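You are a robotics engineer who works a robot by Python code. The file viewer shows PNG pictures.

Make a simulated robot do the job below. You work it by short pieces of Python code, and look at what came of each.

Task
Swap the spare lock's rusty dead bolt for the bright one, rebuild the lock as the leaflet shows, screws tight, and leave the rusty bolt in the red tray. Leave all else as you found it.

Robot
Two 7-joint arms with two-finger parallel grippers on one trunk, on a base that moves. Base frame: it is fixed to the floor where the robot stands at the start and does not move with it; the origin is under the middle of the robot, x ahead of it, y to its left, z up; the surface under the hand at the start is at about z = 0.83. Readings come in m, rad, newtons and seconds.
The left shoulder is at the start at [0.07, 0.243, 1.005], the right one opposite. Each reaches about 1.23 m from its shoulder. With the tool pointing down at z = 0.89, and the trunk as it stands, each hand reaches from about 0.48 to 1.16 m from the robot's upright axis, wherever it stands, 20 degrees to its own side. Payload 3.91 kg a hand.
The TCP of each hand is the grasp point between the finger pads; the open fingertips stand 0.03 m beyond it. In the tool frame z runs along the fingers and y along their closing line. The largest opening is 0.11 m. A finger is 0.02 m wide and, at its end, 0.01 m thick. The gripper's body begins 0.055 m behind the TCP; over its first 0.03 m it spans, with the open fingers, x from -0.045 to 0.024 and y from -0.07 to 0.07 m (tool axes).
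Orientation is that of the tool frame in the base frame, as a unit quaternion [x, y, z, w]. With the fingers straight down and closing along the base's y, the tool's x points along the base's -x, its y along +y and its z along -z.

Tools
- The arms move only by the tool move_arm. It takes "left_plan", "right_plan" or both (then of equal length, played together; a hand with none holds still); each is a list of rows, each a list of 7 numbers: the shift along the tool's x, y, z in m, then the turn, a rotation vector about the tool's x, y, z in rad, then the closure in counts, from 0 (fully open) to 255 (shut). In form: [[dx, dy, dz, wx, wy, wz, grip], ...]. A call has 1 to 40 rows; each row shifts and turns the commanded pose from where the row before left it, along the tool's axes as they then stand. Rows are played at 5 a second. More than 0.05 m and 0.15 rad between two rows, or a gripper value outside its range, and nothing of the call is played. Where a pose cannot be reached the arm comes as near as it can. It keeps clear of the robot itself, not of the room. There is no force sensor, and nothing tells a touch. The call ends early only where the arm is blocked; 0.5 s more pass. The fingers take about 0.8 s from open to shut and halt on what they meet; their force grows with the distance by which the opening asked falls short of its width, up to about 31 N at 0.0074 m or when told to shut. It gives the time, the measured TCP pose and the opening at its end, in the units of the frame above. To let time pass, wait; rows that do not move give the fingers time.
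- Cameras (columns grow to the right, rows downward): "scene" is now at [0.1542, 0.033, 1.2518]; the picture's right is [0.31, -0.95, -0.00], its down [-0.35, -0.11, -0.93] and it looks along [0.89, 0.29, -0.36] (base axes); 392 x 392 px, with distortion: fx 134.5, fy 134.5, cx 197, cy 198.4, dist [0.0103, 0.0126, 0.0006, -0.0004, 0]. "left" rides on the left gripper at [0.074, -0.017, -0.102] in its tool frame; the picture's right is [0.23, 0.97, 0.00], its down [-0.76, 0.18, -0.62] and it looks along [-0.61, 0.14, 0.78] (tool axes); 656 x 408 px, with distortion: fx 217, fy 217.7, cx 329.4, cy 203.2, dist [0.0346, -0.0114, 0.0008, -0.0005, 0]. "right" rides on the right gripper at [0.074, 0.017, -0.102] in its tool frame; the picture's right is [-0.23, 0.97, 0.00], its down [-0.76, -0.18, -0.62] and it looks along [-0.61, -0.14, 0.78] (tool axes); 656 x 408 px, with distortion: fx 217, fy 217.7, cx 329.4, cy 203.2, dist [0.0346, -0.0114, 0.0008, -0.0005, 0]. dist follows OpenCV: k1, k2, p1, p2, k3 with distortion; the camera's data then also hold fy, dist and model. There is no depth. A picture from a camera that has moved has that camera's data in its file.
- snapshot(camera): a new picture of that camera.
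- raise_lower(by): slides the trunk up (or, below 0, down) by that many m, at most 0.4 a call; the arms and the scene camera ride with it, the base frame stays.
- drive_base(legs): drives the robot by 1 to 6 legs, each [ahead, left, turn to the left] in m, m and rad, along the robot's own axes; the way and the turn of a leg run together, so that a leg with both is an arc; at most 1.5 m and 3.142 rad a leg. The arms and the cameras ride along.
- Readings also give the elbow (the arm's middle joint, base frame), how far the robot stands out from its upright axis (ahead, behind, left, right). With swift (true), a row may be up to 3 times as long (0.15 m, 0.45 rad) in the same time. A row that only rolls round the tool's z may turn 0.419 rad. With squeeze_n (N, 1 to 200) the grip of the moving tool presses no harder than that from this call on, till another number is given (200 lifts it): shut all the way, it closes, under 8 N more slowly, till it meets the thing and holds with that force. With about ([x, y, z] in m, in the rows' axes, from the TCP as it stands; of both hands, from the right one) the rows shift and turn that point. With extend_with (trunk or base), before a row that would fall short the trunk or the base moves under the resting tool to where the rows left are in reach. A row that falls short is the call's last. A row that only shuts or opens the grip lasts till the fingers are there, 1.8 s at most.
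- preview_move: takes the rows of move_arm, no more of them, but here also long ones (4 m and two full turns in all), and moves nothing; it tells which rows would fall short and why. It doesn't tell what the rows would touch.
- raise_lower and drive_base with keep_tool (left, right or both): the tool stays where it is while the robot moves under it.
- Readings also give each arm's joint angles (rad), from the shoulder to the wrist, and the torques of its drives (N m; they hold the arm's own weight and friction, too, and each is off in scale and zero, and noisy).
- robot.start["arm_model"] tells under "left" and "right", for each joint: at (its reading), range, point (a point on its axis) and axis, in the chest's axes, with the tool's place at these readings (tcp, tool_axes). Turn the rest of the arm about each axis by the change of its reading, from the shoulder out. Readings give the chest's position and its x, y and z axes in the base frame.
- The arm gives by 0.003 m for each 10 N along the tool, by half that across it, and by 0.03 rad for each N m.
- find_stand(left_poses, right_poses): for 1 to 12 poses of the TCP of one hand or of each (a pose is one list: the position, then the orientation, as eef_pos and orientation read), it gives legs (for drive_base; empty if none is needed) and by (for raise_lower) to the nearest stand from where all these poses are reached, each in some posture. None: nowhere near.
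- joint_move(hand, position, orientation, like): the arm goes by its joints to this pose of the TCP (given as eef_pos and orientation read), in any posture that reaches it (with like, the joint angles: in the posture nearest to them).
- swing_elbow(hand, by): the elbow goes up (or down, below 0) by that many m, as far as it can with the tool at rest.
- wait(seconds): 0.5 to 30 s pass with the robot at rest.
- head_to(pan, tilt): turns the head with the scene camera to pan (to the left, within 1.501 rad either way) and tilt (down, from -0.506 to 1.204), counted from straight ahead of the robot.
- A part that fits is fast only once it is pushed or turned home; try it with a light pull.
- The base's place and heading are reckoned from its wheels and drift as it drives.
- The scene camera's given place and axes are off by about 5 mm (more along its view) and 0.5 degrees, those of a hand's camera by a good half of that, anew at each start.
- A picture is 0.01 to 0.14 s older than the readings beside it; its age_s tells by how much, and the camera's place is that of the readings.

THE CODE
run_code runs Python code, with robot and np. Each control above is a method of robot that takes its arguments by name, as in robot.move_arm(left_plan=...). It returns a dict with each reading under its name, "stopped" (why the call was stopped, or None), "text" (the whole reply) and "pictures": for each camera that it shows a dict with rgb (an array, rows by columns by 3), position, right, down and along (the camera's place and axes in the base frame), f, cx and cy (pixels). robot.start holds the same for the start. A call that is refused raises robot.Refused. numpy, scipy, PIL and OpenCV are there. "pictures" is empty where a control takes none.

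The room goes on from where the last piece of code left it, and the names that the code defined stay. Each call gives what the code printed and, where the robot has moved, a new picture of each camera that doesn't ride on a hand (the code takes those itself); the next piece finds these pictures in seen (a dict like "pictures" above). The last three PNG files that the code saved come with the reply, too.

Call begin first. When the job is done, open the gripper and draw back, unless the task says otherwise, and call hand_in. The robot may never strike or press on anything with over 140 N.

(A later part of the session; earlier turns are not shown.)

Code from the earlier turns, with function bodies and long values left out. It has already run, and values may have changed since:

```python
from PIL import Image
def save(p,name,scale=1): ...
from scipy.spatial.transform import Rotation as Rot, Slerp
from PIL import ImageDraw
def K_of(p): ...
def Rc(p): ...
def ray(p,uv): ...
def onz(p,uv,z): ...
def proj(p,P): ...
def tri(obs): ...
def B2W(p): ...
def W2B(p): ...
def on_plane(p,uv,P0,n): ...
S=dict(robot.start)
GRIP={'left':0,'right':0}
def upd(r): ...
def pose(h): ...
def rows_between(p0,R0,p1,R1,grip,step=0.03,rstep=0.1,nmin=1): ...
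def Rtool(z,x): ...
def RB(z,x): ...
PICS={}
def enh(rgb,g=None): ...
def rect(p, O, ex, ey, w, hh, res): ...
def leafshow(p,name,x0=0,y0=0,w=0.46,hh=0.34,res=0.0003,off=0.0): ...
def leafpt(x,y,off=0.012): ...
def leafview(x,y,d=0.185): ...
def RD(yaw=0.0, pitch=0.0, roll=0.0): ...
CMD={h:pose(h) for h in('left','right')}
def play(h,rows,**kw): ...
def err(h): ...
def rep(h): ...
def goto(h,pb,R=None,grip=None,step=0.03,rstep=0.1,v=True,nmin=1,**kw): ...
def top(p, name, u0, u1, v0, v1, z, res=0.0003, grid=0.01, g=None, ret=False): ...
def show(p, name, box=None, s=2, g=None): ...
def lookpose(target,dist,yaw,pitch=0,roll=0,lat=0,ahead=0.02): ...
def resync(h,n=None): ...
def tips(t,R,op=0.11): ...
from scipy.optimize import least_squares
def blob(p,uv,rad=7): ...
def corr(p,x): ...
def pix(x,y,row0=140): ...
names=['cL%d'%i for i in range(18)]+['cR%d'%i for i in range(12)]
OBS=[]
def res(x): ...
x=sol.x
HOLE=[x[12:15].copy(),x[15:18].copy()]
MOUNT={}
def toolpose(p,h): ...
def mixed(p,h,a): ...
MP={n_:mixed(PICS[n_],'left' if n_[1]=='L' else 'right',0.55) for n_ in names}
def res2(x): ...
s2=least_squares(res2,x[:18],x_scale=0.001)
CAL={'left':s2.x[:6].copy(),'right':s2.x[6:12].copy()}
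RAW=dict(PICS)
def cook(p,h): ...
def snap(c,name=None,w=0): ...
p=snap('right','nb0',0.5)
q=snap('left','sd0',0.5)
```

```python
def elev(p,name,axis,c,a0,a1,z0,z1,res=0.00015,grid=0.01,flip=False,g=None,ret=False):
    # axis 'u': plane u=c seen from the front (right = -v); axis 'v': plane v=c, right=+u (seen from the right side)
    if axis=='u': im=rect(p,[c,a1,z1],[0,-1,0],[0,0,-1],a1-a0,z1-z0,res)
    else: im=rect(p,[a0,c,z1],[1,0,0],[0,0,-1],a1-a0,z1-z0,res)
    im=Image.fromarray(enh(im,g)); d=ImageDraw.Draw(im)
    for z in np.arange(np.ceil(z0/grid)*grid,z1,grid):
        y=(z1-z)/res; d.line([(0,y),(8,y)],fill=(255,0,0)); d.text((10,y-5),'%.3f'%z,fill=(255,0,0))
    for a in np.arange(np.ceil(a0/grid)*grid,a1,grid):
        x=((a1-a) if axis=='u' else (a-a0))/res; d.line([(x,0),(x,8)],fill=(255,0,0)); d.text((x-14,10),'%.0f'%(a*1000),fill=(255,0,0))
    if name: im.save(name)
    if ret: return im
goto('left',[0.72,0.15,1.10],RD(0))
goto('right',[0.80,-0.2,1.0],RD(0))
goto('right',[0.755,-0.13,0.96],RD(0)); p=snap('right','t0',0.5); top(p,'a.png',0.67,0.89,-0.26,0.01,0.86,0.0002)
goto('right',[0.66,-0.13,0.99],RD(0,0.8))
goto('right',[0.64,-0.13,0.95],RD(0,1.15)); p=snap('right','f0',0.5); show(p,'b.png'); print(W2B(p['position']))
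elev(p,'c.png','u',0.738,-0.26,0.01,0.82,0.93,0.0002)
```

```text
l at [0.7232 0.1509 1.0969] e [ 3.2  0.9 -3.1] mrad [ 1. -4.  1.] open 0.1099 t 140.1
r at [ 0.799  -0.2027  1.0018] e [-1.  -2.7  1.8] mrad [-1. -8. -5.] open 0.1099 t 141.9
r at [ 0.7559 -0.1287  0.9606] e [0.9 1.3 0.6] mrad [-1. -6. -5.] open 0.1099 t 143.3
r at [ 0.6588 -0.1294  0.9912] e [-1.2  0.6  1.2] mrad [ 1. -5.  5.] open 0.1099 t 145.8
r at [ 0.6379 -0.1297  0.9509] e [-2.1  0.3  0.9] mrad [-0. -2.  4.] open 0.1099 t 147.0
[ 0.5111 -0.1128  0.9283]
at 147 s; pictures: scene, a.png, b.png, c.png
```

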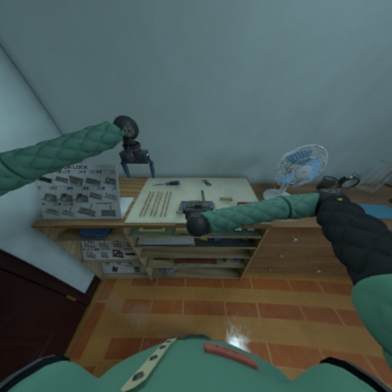

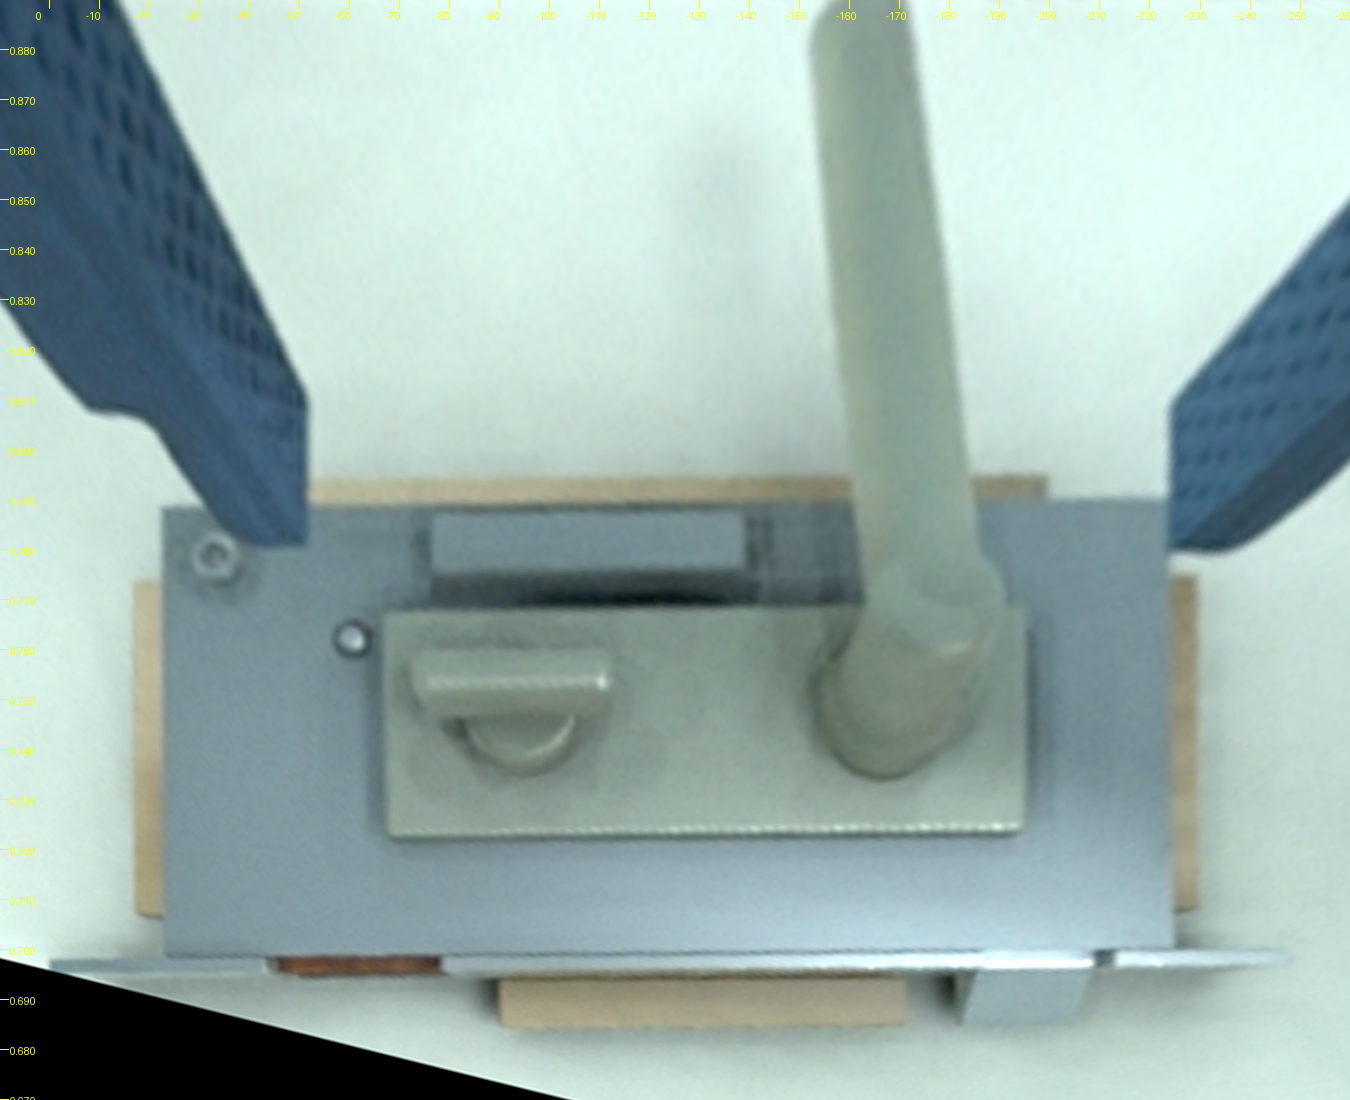

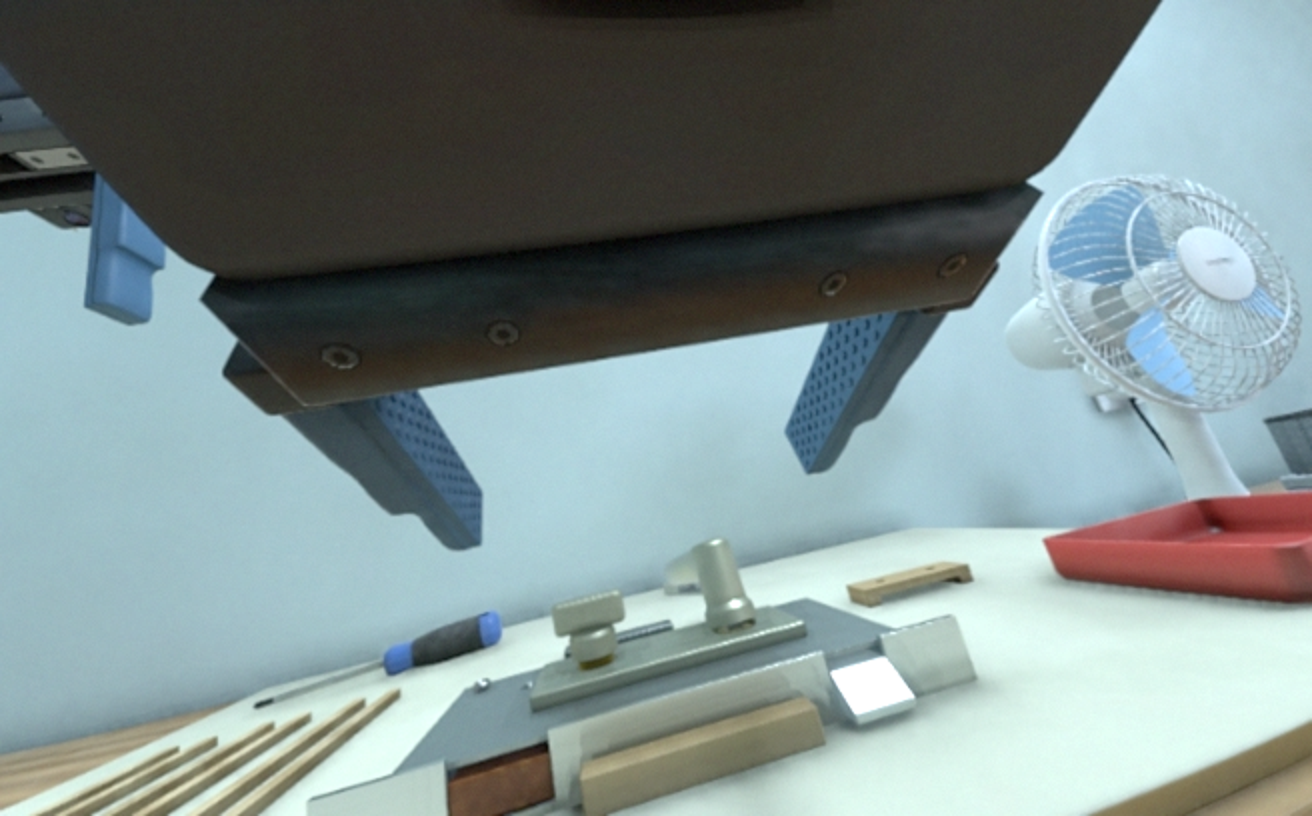

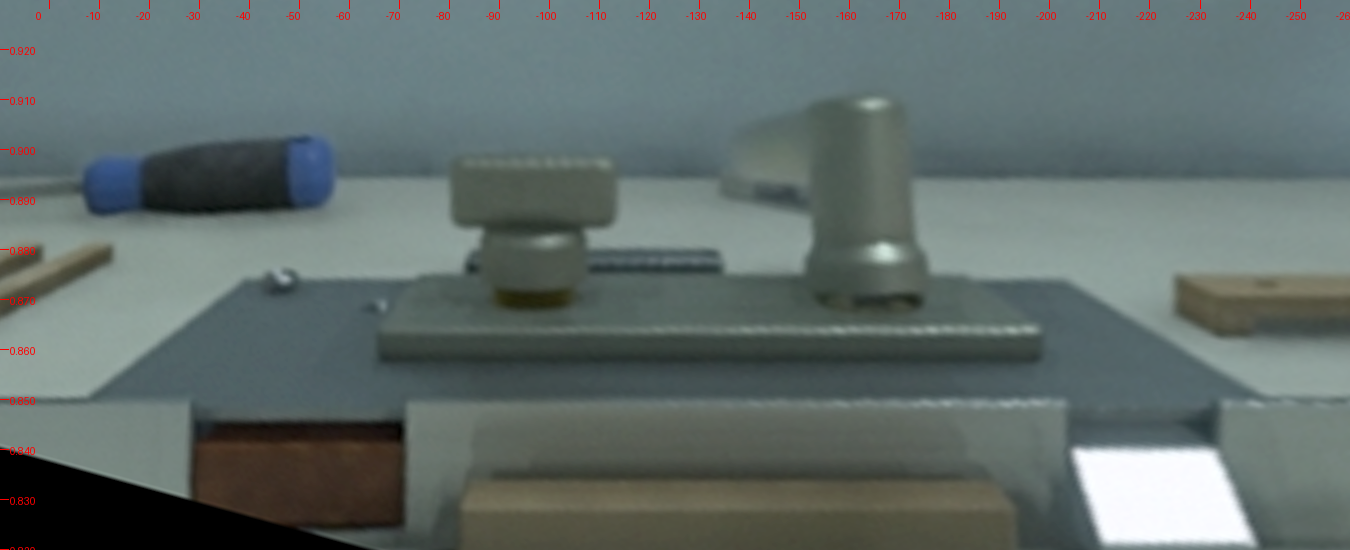

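```python
s0=robot.start['pictures']['scene']
X,e=tri([(s0,np.array([1022,556])/3),(PICS['f0'],pix(1215/2,265/2,0))]);print('fan hub',W2B(X),e)
X,e=tri([(s0,np.array([930,675])/3),(PICS['cR1'],pix(1180-656,82))]);print('fan base',W2B(X),e)
def fk(h,q=None):
    m=robot.start['arm_model'][h]; q=np.array(S[h+'_joint angles'] if q is None else q)
    R=np.eye(3);t=np.zeros(3);pts=[];ax=[]
    for i in range(7):
        P=np.array(m['point'][i]);a=np.array(m['axis'][i]);a/=np.linalg.norm(a)
        pts.append(R@P+t);ax.append(R@a)
        Ri=Rot.from_rotvec(a*(q[i]-m['at'][i])).as_matrix(); t=R@(P-Ri@P)+t; R=R@Ri
    pts.append(R@np.array(m['tcp'])+t)
    C=np.array(S['chest axes']).T; c=np.array(S['chest position'])
    return W2B(np.array(pts)@C.T+c)
print(fk('right'))
goto('right',[0.68,-0.22,1.02],RD(0.7,0.8))
goto('right',[0.79,-0.25,0.99],RD(1.5,0.9)); print(fk('right'))
```

```text
fan hub [ 0.8553 -0.7635  1.0521] [array([0.2, 0.2]), array([1. , 0.1])]
fan base [ 0.8725 -0.6969  0.7942] [array([-0.6,  0.7]), array([-1.5,  2.7])]
[[ 0.0683 -0.2864  1.2054]
 [ 0.0688 -0.3731  1.2053]
 [ 0.2022 -0.4581  1.1694]
 [ 0.5308 -0.6251  1.0752]
 [ 0.5298 -0.4627  1.053 ]
 [ 0.4554 -0.132   1.0336]
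 [ 0.5057 -0.1319  1.0116]
 [ 0.6295 -0.1319  0.9576]]
r at [ 0.679  -0.2215  1.0192] e [-1.  -1.5 -0.8] mrad [3. 0. 0.] open 0.1099 t 149.6
r at [ 0.7891 -0.2504  0.9924] e [-0.9 -0.4  2.4] mrad [ 2. -2.  4.] open 0.1099 t 151.8
[[ 0.0716 -0.2882  1.2068]
 [ 0.072  -0.3749  1.2065]
 [ 0.1734 -0.5014  1.1983]
 [ 0.4385 -0.7731  1.1744]
 [ 0.5644 -0.6701  1.1543]
 [ 0.7701 -0.4025  1.1176]
 [ 0.7737 -0.3595  1.0837]
 [ 0.7823 -0.2537  1.0002]]
at 152 s; pictures: scene
```

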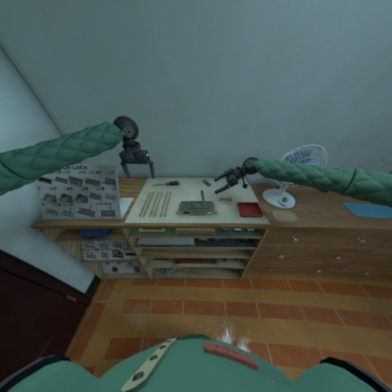

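```python
goto('right',[0.80,-0.245,0.94],RD(1.57,1.05)); p=snap('right','s0',0.5); show(p,'b.png'); print(W2B(p['position']))
elev(p,'c.png','v',-0.165,0.67,0.90,0.82,0.93,0.00017)
elev(PICS['f0'],'a.png','u',0.697,-0.26,0.01,0.82,0.90,0.00018)
```

```text
r at [ 0.8006 -0.2426  0.9406] e [0.6 2.4 0.6] mrad [-0.  4.  1.] open 0.1099 t 153.3
[ 0.7834 -0.3722  0.9305]
at 154 s; pictures: scene, b.png, c.png, a.png
```

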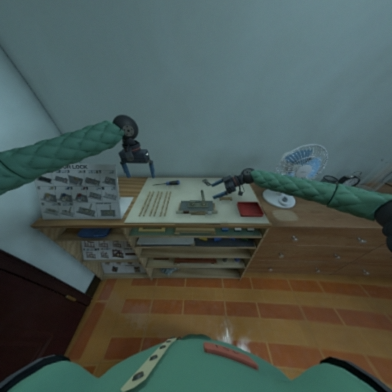

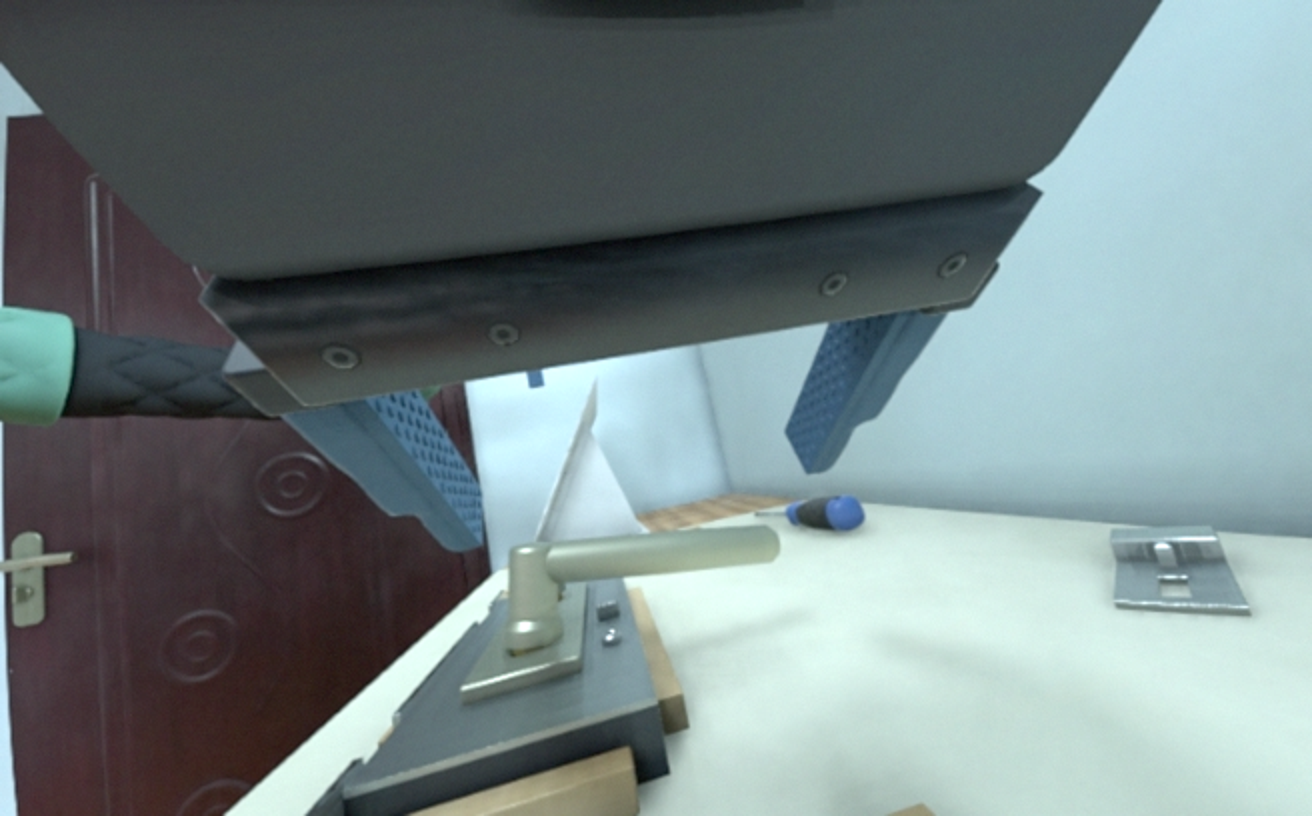

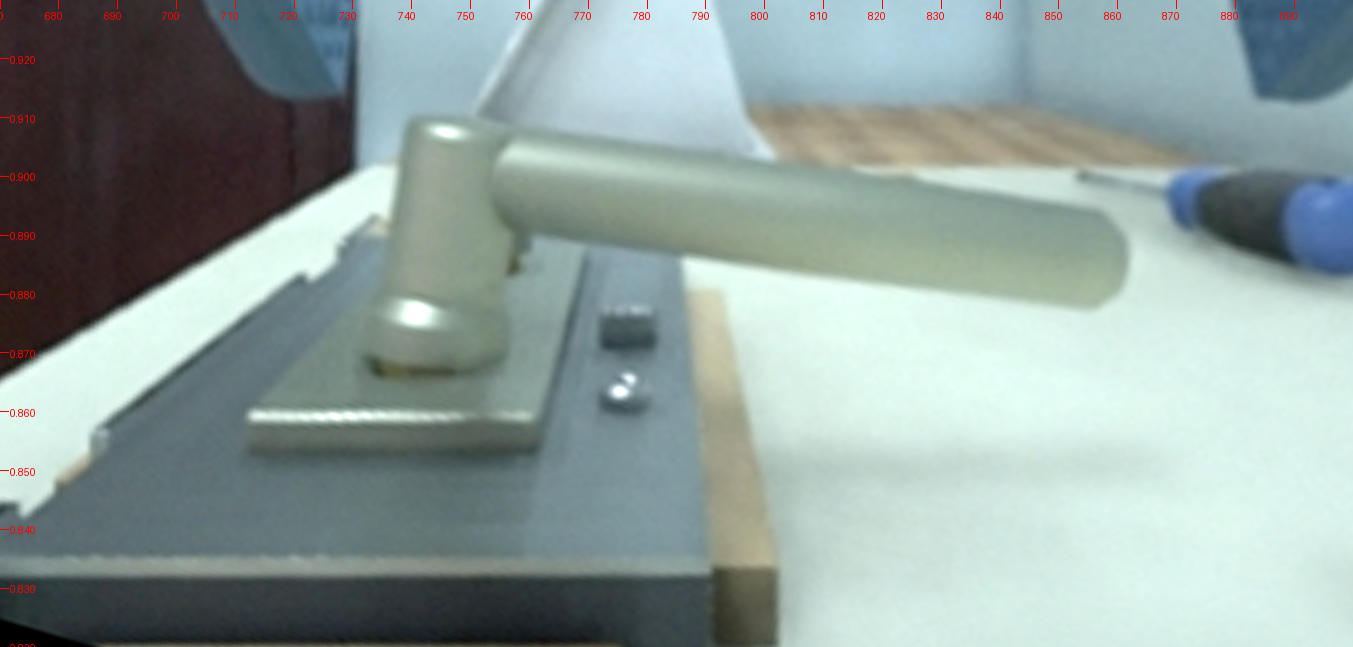

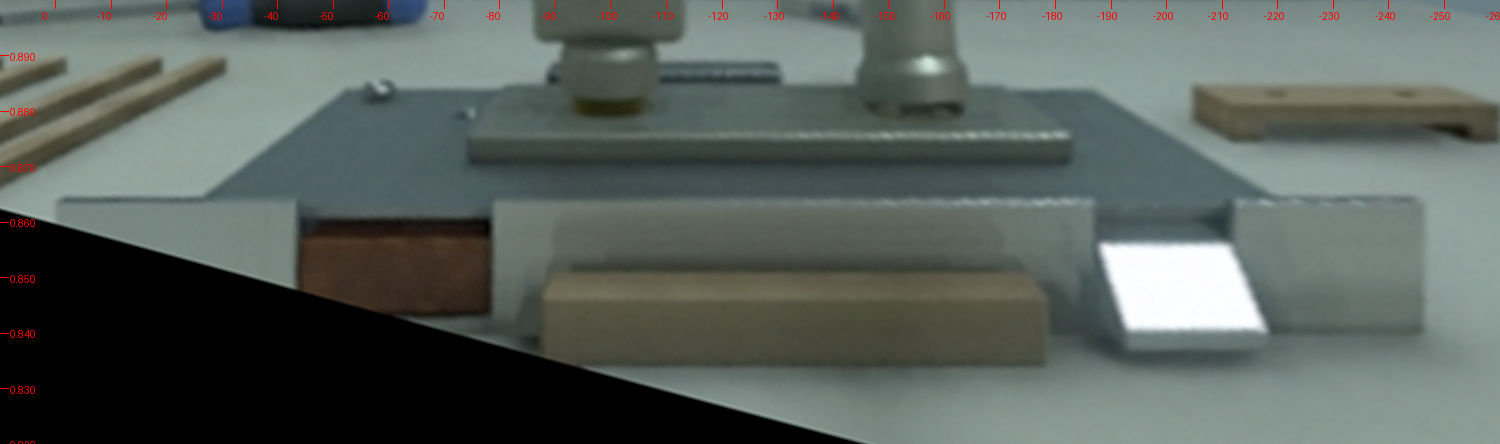

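```python
def gcount(op): return int(round(255*(1-op/0.11)))
def grip(h,op=None,n=1,sq=None,cnt=None):
    GRIP[h]=cnt if cnt is not None else gcount(op)
    kw={} if sq is None else dict(squeeze_n=sq)
    play(h,[[0,0,0,0,0,0,GRIP[h]]]*n,**kw); rep(h)
def cur(h): return W2B(CMD[h][0])
def rel(h,d,**kw): return goto(h,cur(h)+np.array(d,float),**kw)
def along(h,d,**kw): return goto(h,cur(h)+W2B(CMD[h][1].apply([0,0,d])),**kw)
def ftip(h,tip,R=None,off=0.03,**kw):
    R=R or CMD[h][1]
    return goto(h,np.array(tip,float)-W2B(R.apply([0,0,off])),R,**kw)
goto('right',[0.80,-0.25,1.0],RD(1.5,0.9))
Rh=RD(0.067,-0.13)
goto('right',[0.785,-0.162,1.0],Rh,grip=gcount(0.05))
ftip('right',[0.774,-0.162,0.915],Rh)
p=snap('right','h0',0.5); top(p,'a.png',0.70,0.88,-0.23,-0.07,0.90,0.00018)
goto('left',[0.60,0.05,1.03],RD(0,0.8))
goto('left',[0.60,-0.10,0.945],RD(0,1.15)); q=snap('left','h0L',0.5); show(q,'b.png'); print(fk('left'))
```

```text
r at [ 0.8004 -0.2487  1.0009] e [0.4 1.3 0.9] mrad [ 2. -1. -3.] open 0.1099 t 155.5
r at [ 0.7836 -0.1626  1.0008] e [-1.4 -0.6  0.8] mrad [ 4. -6. -0.] open 0.0502 t 160.3
r at [ 0.7765 -0.163   0.9452] e [-1.4 -1.3  0.5] mrad [ 2.  0. -0.] open 0.0502 t 161.9
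l at [0.6034 0.05   1.0271] e [ 3.4  0.  -2.9] mrad [-2. -5.  3.] open 0.1099 t 164.6
l at [ 0.6037 -0.102   0.942 ] e [ 3.7 -2.  -3. ] mrad [-6.  6.  4.] open 0.1099 t 166.7
[[ 0.0693  0.0234  1.2061]
 [ 0.0688  0.11    1.2063]
 [ 0.1901  0.2035  1.1527]
 [ 0.4917  0.3917  1.0174]
 [ 0.4919  0.2278  1.0096]
 [ 0.423  -0.104   1.0269]
 [ 0.4733 -0.104   1.0047]
 [ 0.5969 -0.1038  0.9503]]
at 167 s; pictures: scene, a.png, b.png
```

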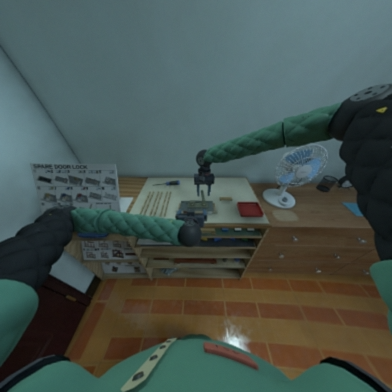

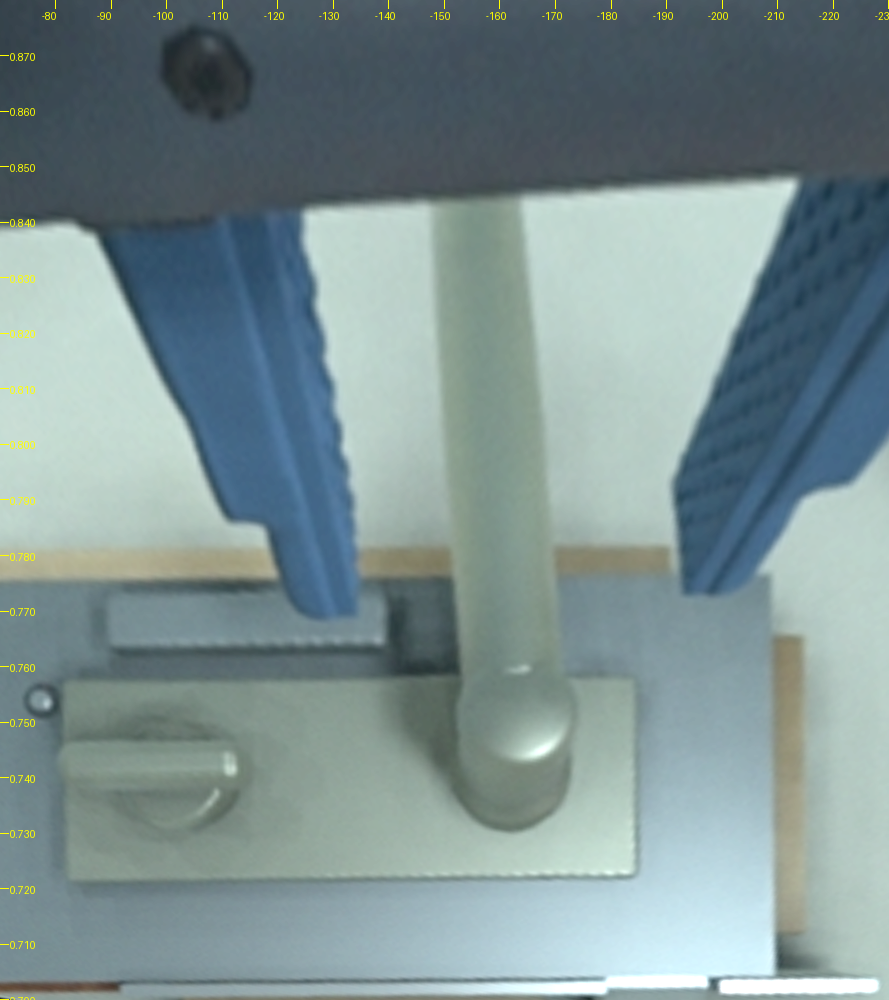

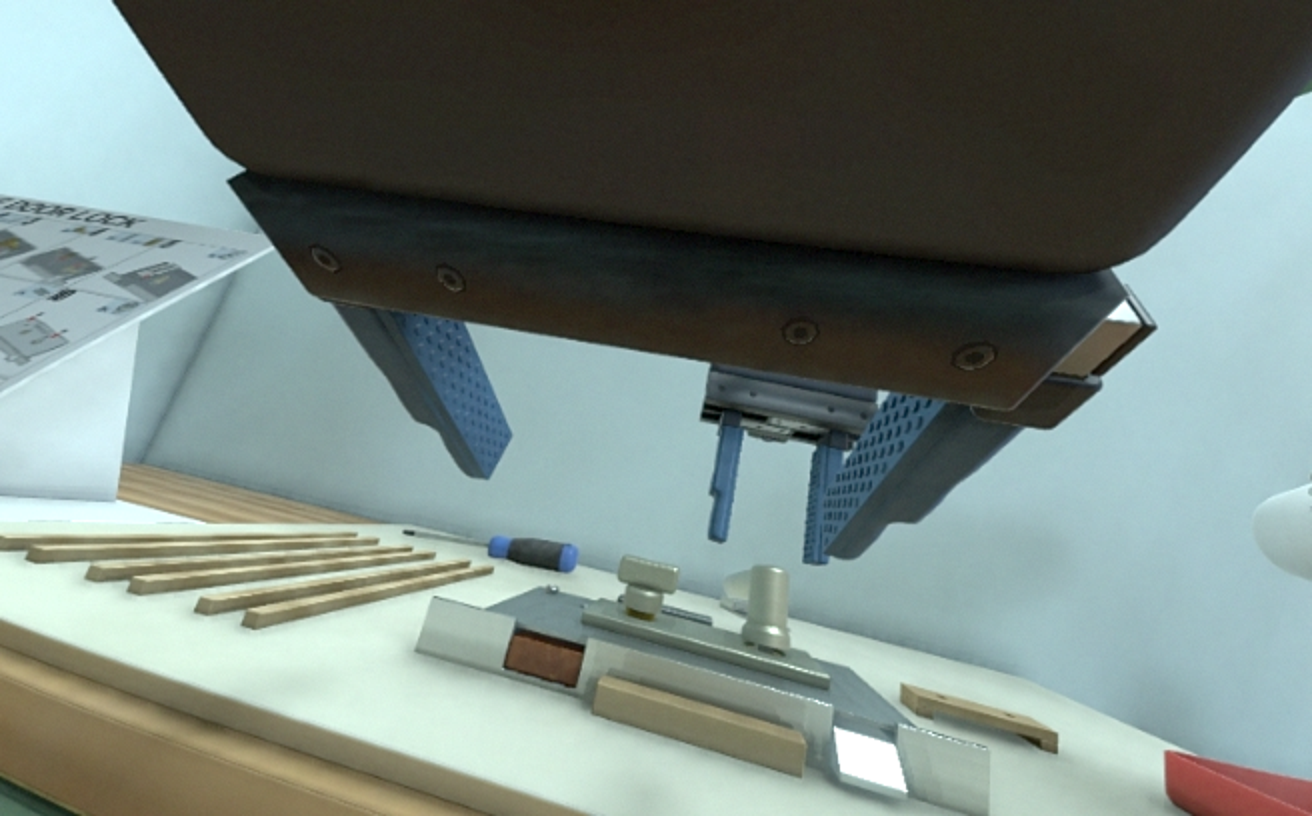

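```python
def adapt(h,g=0.4):
    e,w=err(h); p,R=CMD[h]; CMD[h]=(p+g*B2W(e)/1000,Rot.from_rotvec(g*B2W(w)/1000)*R)
resync('left',4)
def rot_about(h,pt,Rn,rstep=0.03,v=True):
    # turn the tool to Rn about bench point pt
    p0,R0=CMD[h]; P=B2W(pt); rv=(Rn*R0.inv()).as_rotvec(); n=max(1,int(np.ceil(np.linalg.norm(rv)/rstep))); rows=[]; pp,RR=p0,R0
    for i in range(1,n+1):
        D=Rot.from_rotvec(rv*i/n); p1=P+D.apply(p0-P); R1=D*R0
        rows+=rows_between(pp,RR,p1,R1,GRIP[h],0.05,0.15); pp,RR=p1,R1
    play(h,rows)
    if v: rep(h)
ftip('right',[0.772,-0.1605,0.888],Rh,step=0.008)
grip('right',cnt=255,sq=200)
q=snap('left','h1L',0.5); elev(q,'a.png','u',0.745,-0.22,-0.07,0.85,0.94,0.00017)
rot_about('right',[0.745,-0.164,0.88],RD(0.01,0))
q=snap('left','h2L',0.5); elev(q,'b.png','u',0.745,-0.22,-0.07,0.85,0.94,0.00017)
p=snap('right','h2'); top(p,'c.png',0.70,0.85,-0.23,-0.07,0.87,0.00018)
print(S['right_joint torques'])
```

```text
resync left [ 2.7765  0.6372 -2.775  -1.4637 -1.8224  2.3617]
r at [ 0.7741 -0.1592  0.9194] e [-1.8  1.   1.7] mrad [ 4. -0. -0.] open 0.0502 t 169.2
r at [ 0.7737 -0.1588  0.9195] e [-2.1  1.4  1.8] mrad [ 4. -6. -0.] open 0.0175 t 170.2
r at [ 0.7712 -0.1618  0.9231] e [0.3 0.3 1.6] mrad [-1.  4. -3.] open 0.0175 t 172.0
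[52.7, 3.88, 19.79, 0.53, -0.48, 0.14, 0.24]
at 173 s; pictures: scene, a.png, b.png, c.png
```

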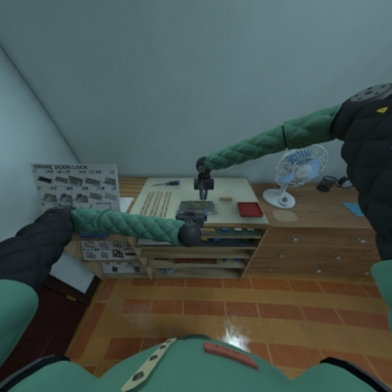

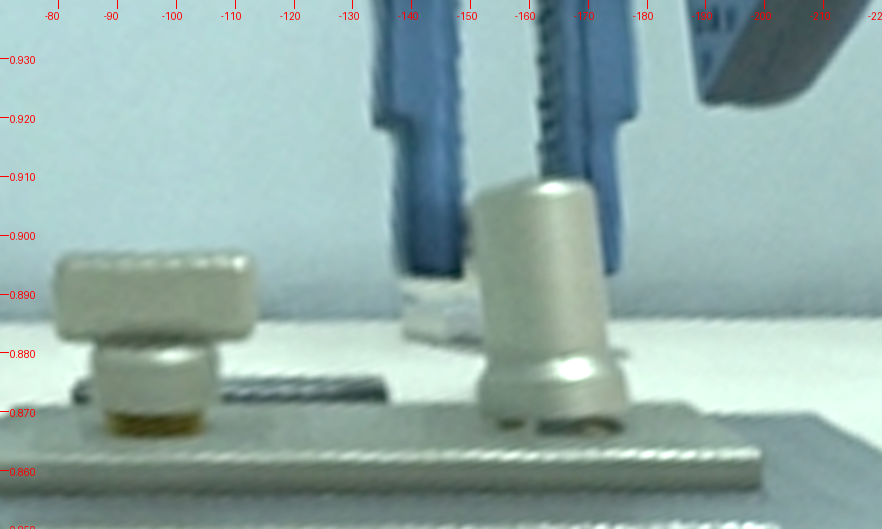

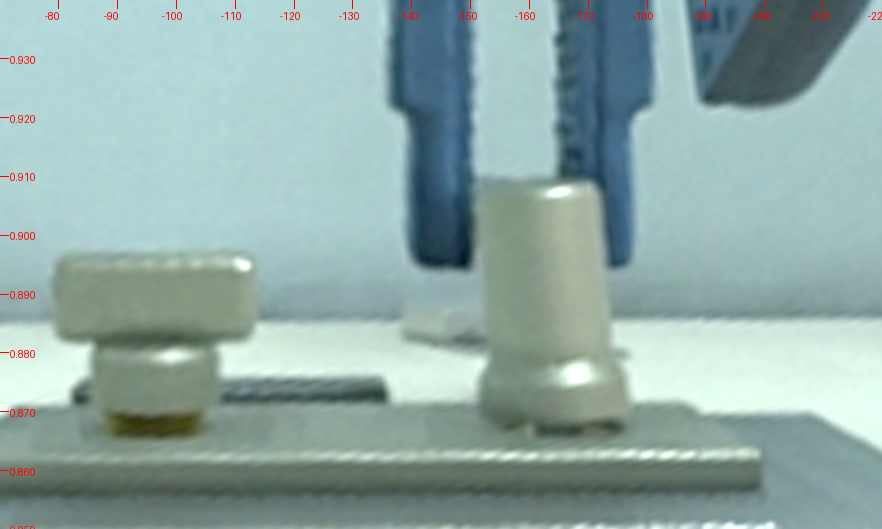

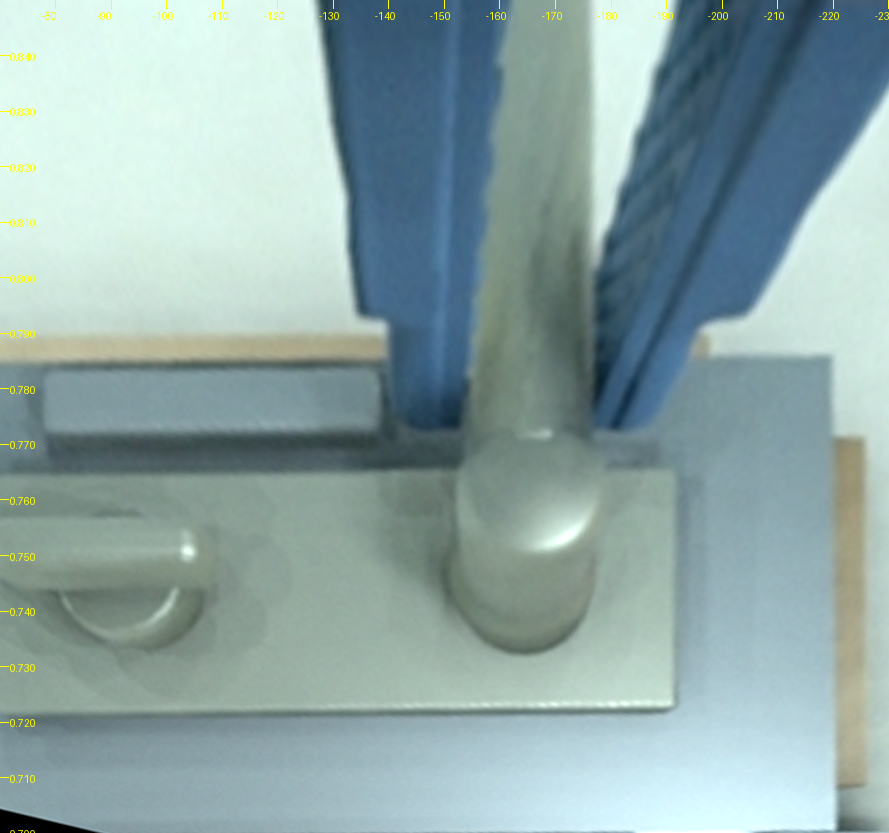

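```python
def stack(ims,name,vertical=True):
    arr=[np.array(i) for i in ims]; Image.fromarray(np.vstack(arr) if vertical else np.hstack(arr)).save(name)
HANDLE_SEAT=(cur('right'),CMD['right'][1],PICS['h2'])
ims=[]
for dz in(0.006,0.010):
    rel('right',[0,0,dz],step=0.002); print(S['right_joint torques'])
    q=snap('left',None,0.5); ims.append(elev(q,None,'u',0.745,-0.26,-0.02,0.83,0.94,0.0002,ret=True))
stack(ims,'a.png')
```

```text
r at [ 0.7707 -0.1632  0.9273] e [-0.2 -1.1 -0.2] mrad [ 1.  6. -5.] open 0.0175 t 173.5
[52.73, 4.73, 22.0, -1.88, -0.5, 0.09, 0.09]
r at [ 0.7703 -0.1619  0.9368] e [-0.6  0.1 -0.7] mrad [-2.  2. -3.] open 0.0175 t 175.2
[49.85, 2.77, 20.63, 0.85, 0.0, -0.01, 0.22]
at 176 s; pictures: scene, a.png
```

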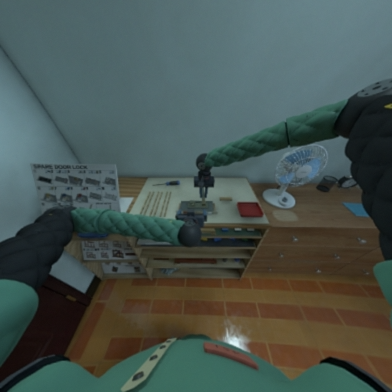

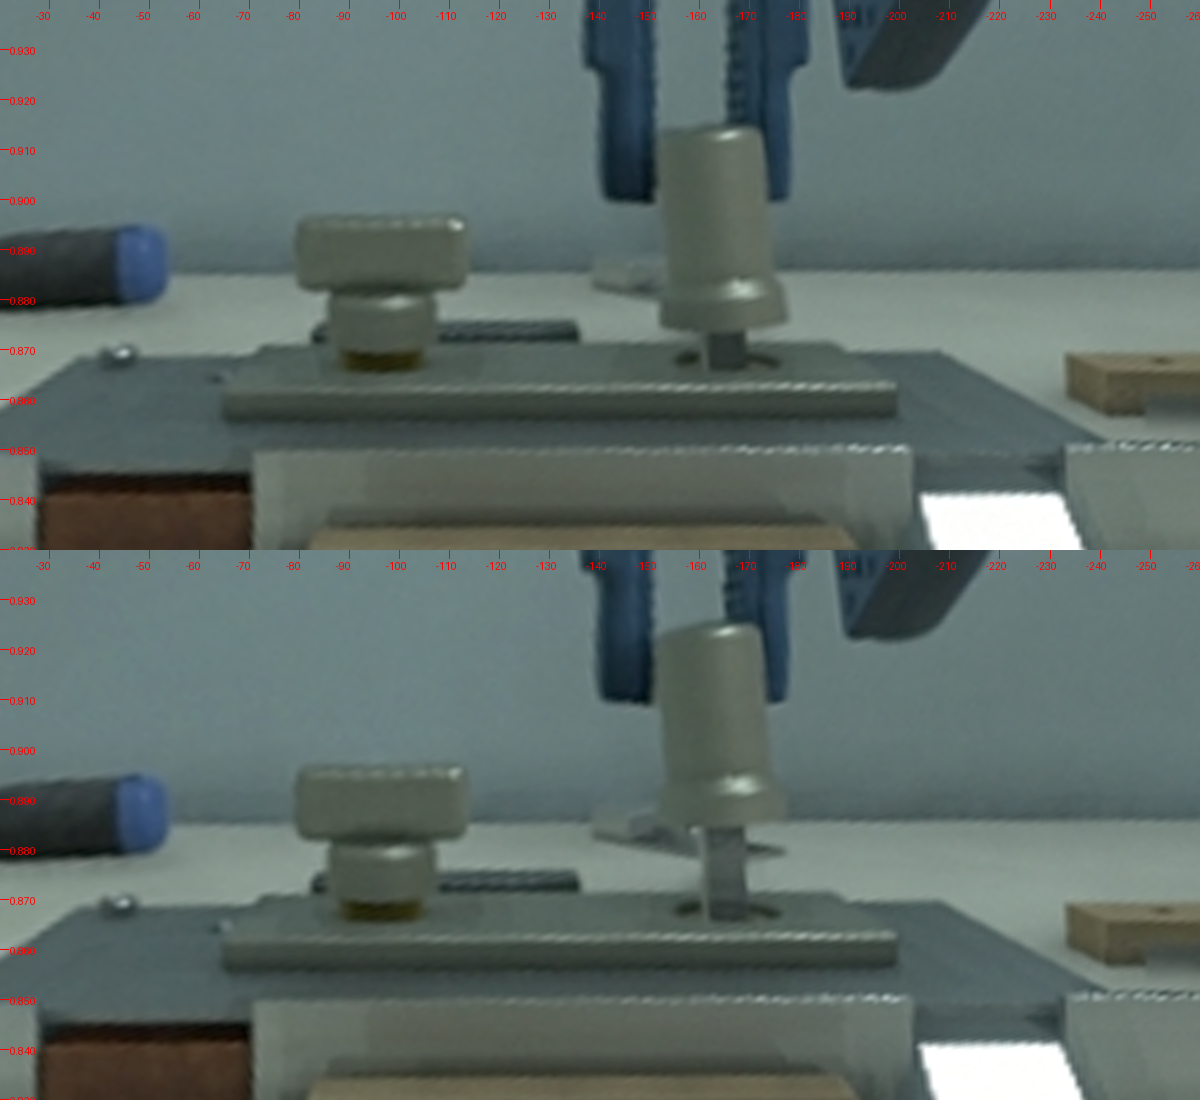

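```python
ims=[]
for dz in(0.004,0.005):
    rel('right',[0,0,dz],step=0.002)
    q=snap('left',None,0.5); ims.append(elev(q,None,'u',0.745,-0.22,-0.08,0.85,0.94,0.00015,ret=True))
stack(ims,'a.png')
p=snap('right','h3'); top(p,'c.png',0.70,0.85,-0.23,-0.07,0.885,0.00018)
```

```text
r at [ 0.7694 -0.1626  0.9426] e [-1.5 -0.5  1.1] mrad [ 2.  2. -3.] open 0.0175 t 176.5
r at [ 0.7712 -0.1624  0.9473] e [ 0.3 -0.4  0.8] mrad [ 2.  2. -3.] open 0.0175 t 177.9
at 178 s; pictures: scene, a.png, c.png
```

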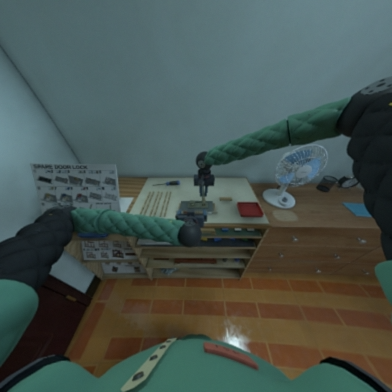

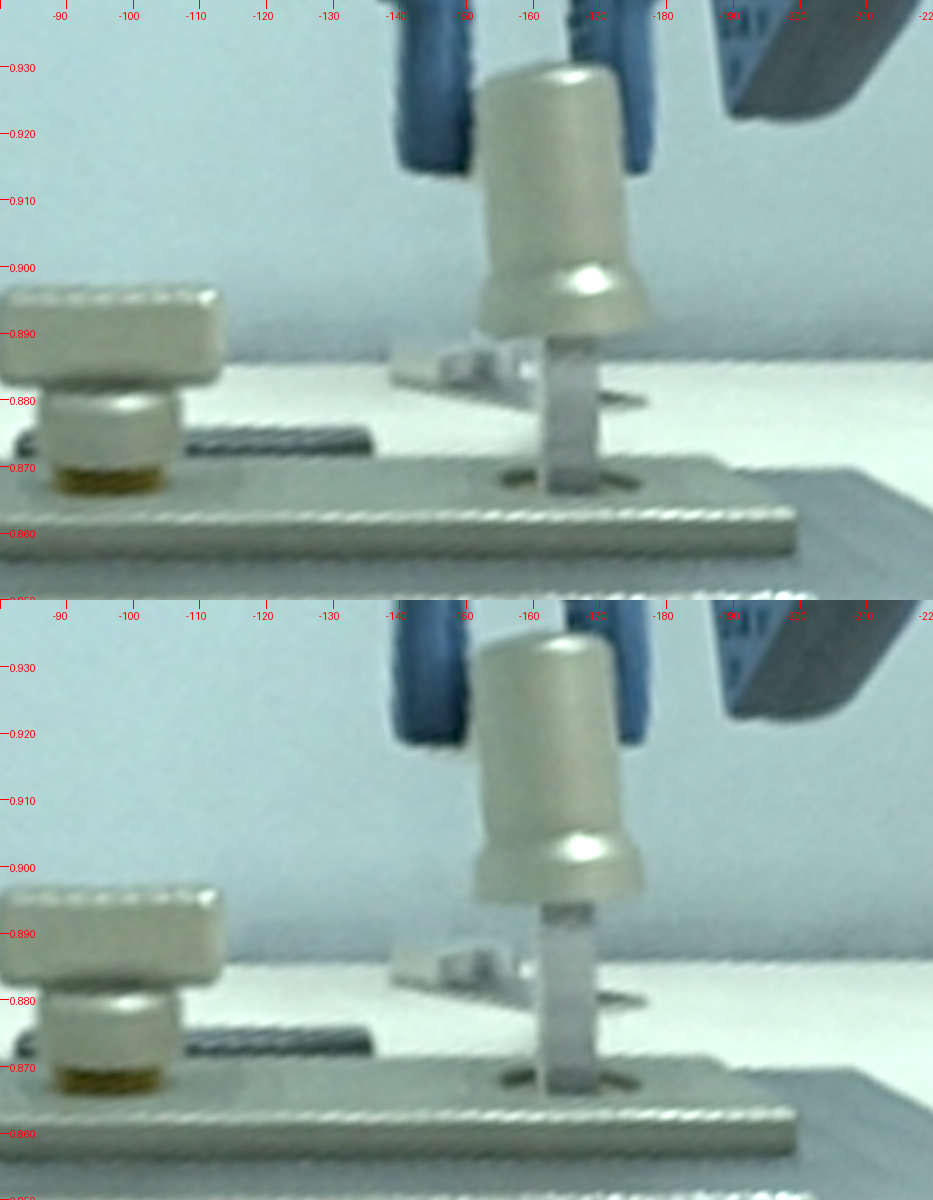

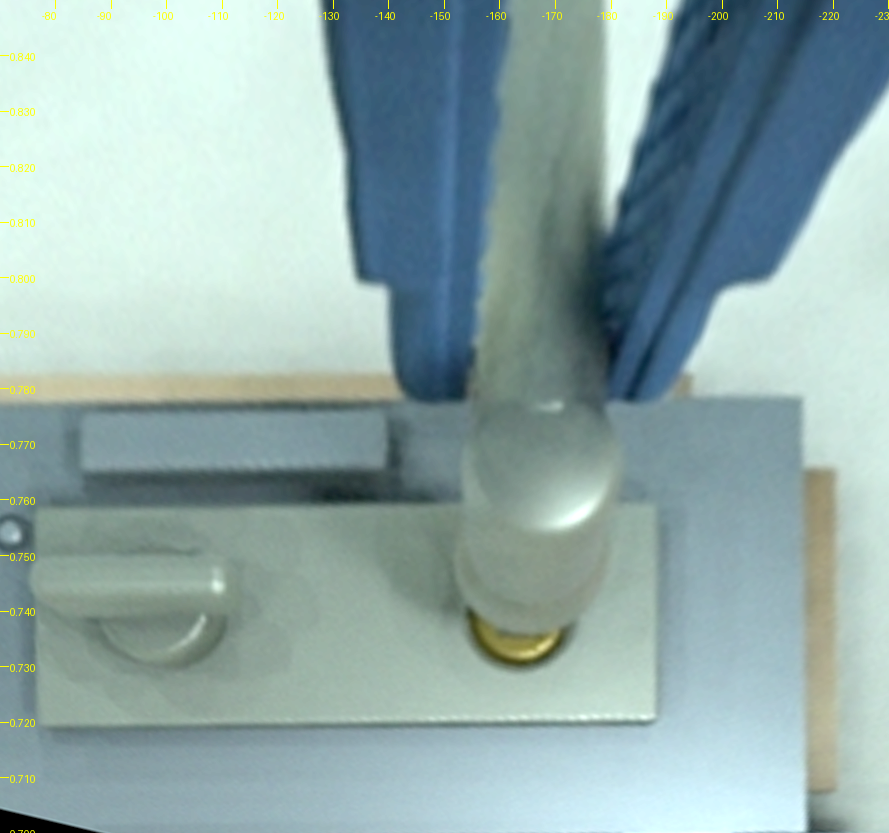

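```python
rel('right',[0,0,0.006],step=0.002)
q=snap('left','h4L',0.5); elev(q,'a.png','u',0.745,-0.22,-0.08,0.85,0.95,0.00012)
```

```text
r at [ 0.7724 -0.161   0.9539] e [1.5 1.1 1.4] mrad [ 2.  2. -3.] open 0.0175 t 179.3
at 180 s; pictures: scene, a.png
```

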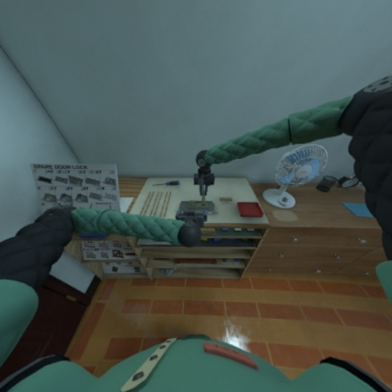

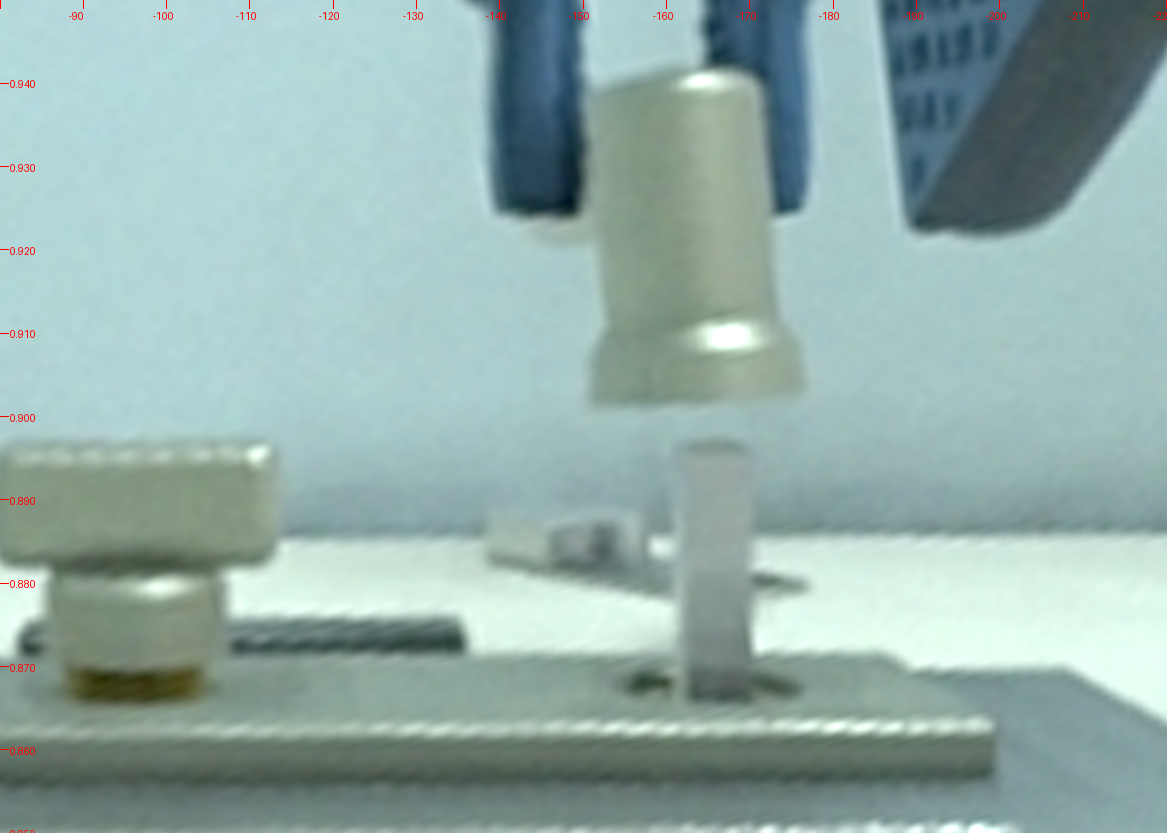

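```python
rel('right',[0,0,0.04])
Rp=Rot.from_rotvec(B2W([0,0.233,0]))*RD(0.0,0,0.05)
goto('right',[0.905,-0.40,0.95],Rp)
goto('right',[0.905,-0.40,0.895],step=0.015)
goto('left',[0.60,-0.20,0.945],RD(-0.3,1.15))
q=snap('left',None,0.5); a1=elev(q,None,'u',0.87,-0.46,-0.34,0.82,0.93,0.0002,ret=True)
goto('right',[0.905,-0.40,0.8855],step=0.002)
q=snap('left',None,0.5); a2=elev(q,None,'u',0.87,-0.46,-0.34,0.82,0.93,0.0002,ret=True)
stack([a1,a2],'a.png',False); p=snap('right'); show(p,'b.png',(200,180,460,408),4); print(S['right_joint torques'])
```

```text
r at [ 0.7691 -0.1602  0.9938] e [-1.8  1.9  1.3] mrad [ 3.  4. -3.] open 0.0175 t 180.7
r at [ 0.9055 -0.4014  0.9513] e [ 0.5 -1.4  1.3] mrad [ 4. -6. -2.] open 0.0175 t 183.2
r at [ 0.9039 -0.3989  0.8965] e [-1.1  1.1  1.5] mrad [ 2. -6.  1.] open 0.0175 t 185.0
l at [ 0.5986 -0.1991  0.9454] e [-1.4  0.9  0.4] mrad [ 3. -1. -3.] open 0.1099 t 186.9
r at [ 0.9043 -0.4002  0.8883] e [-0.7 -0.2  2.8] mrad [ 4. -8.  0.] open 0.0175 t 188.6
[50.96, -0.72, 18.5, -1.12, 0.18, 0.06, 0.28]
at 189 s; pictures: scene, a.png, b.png
```

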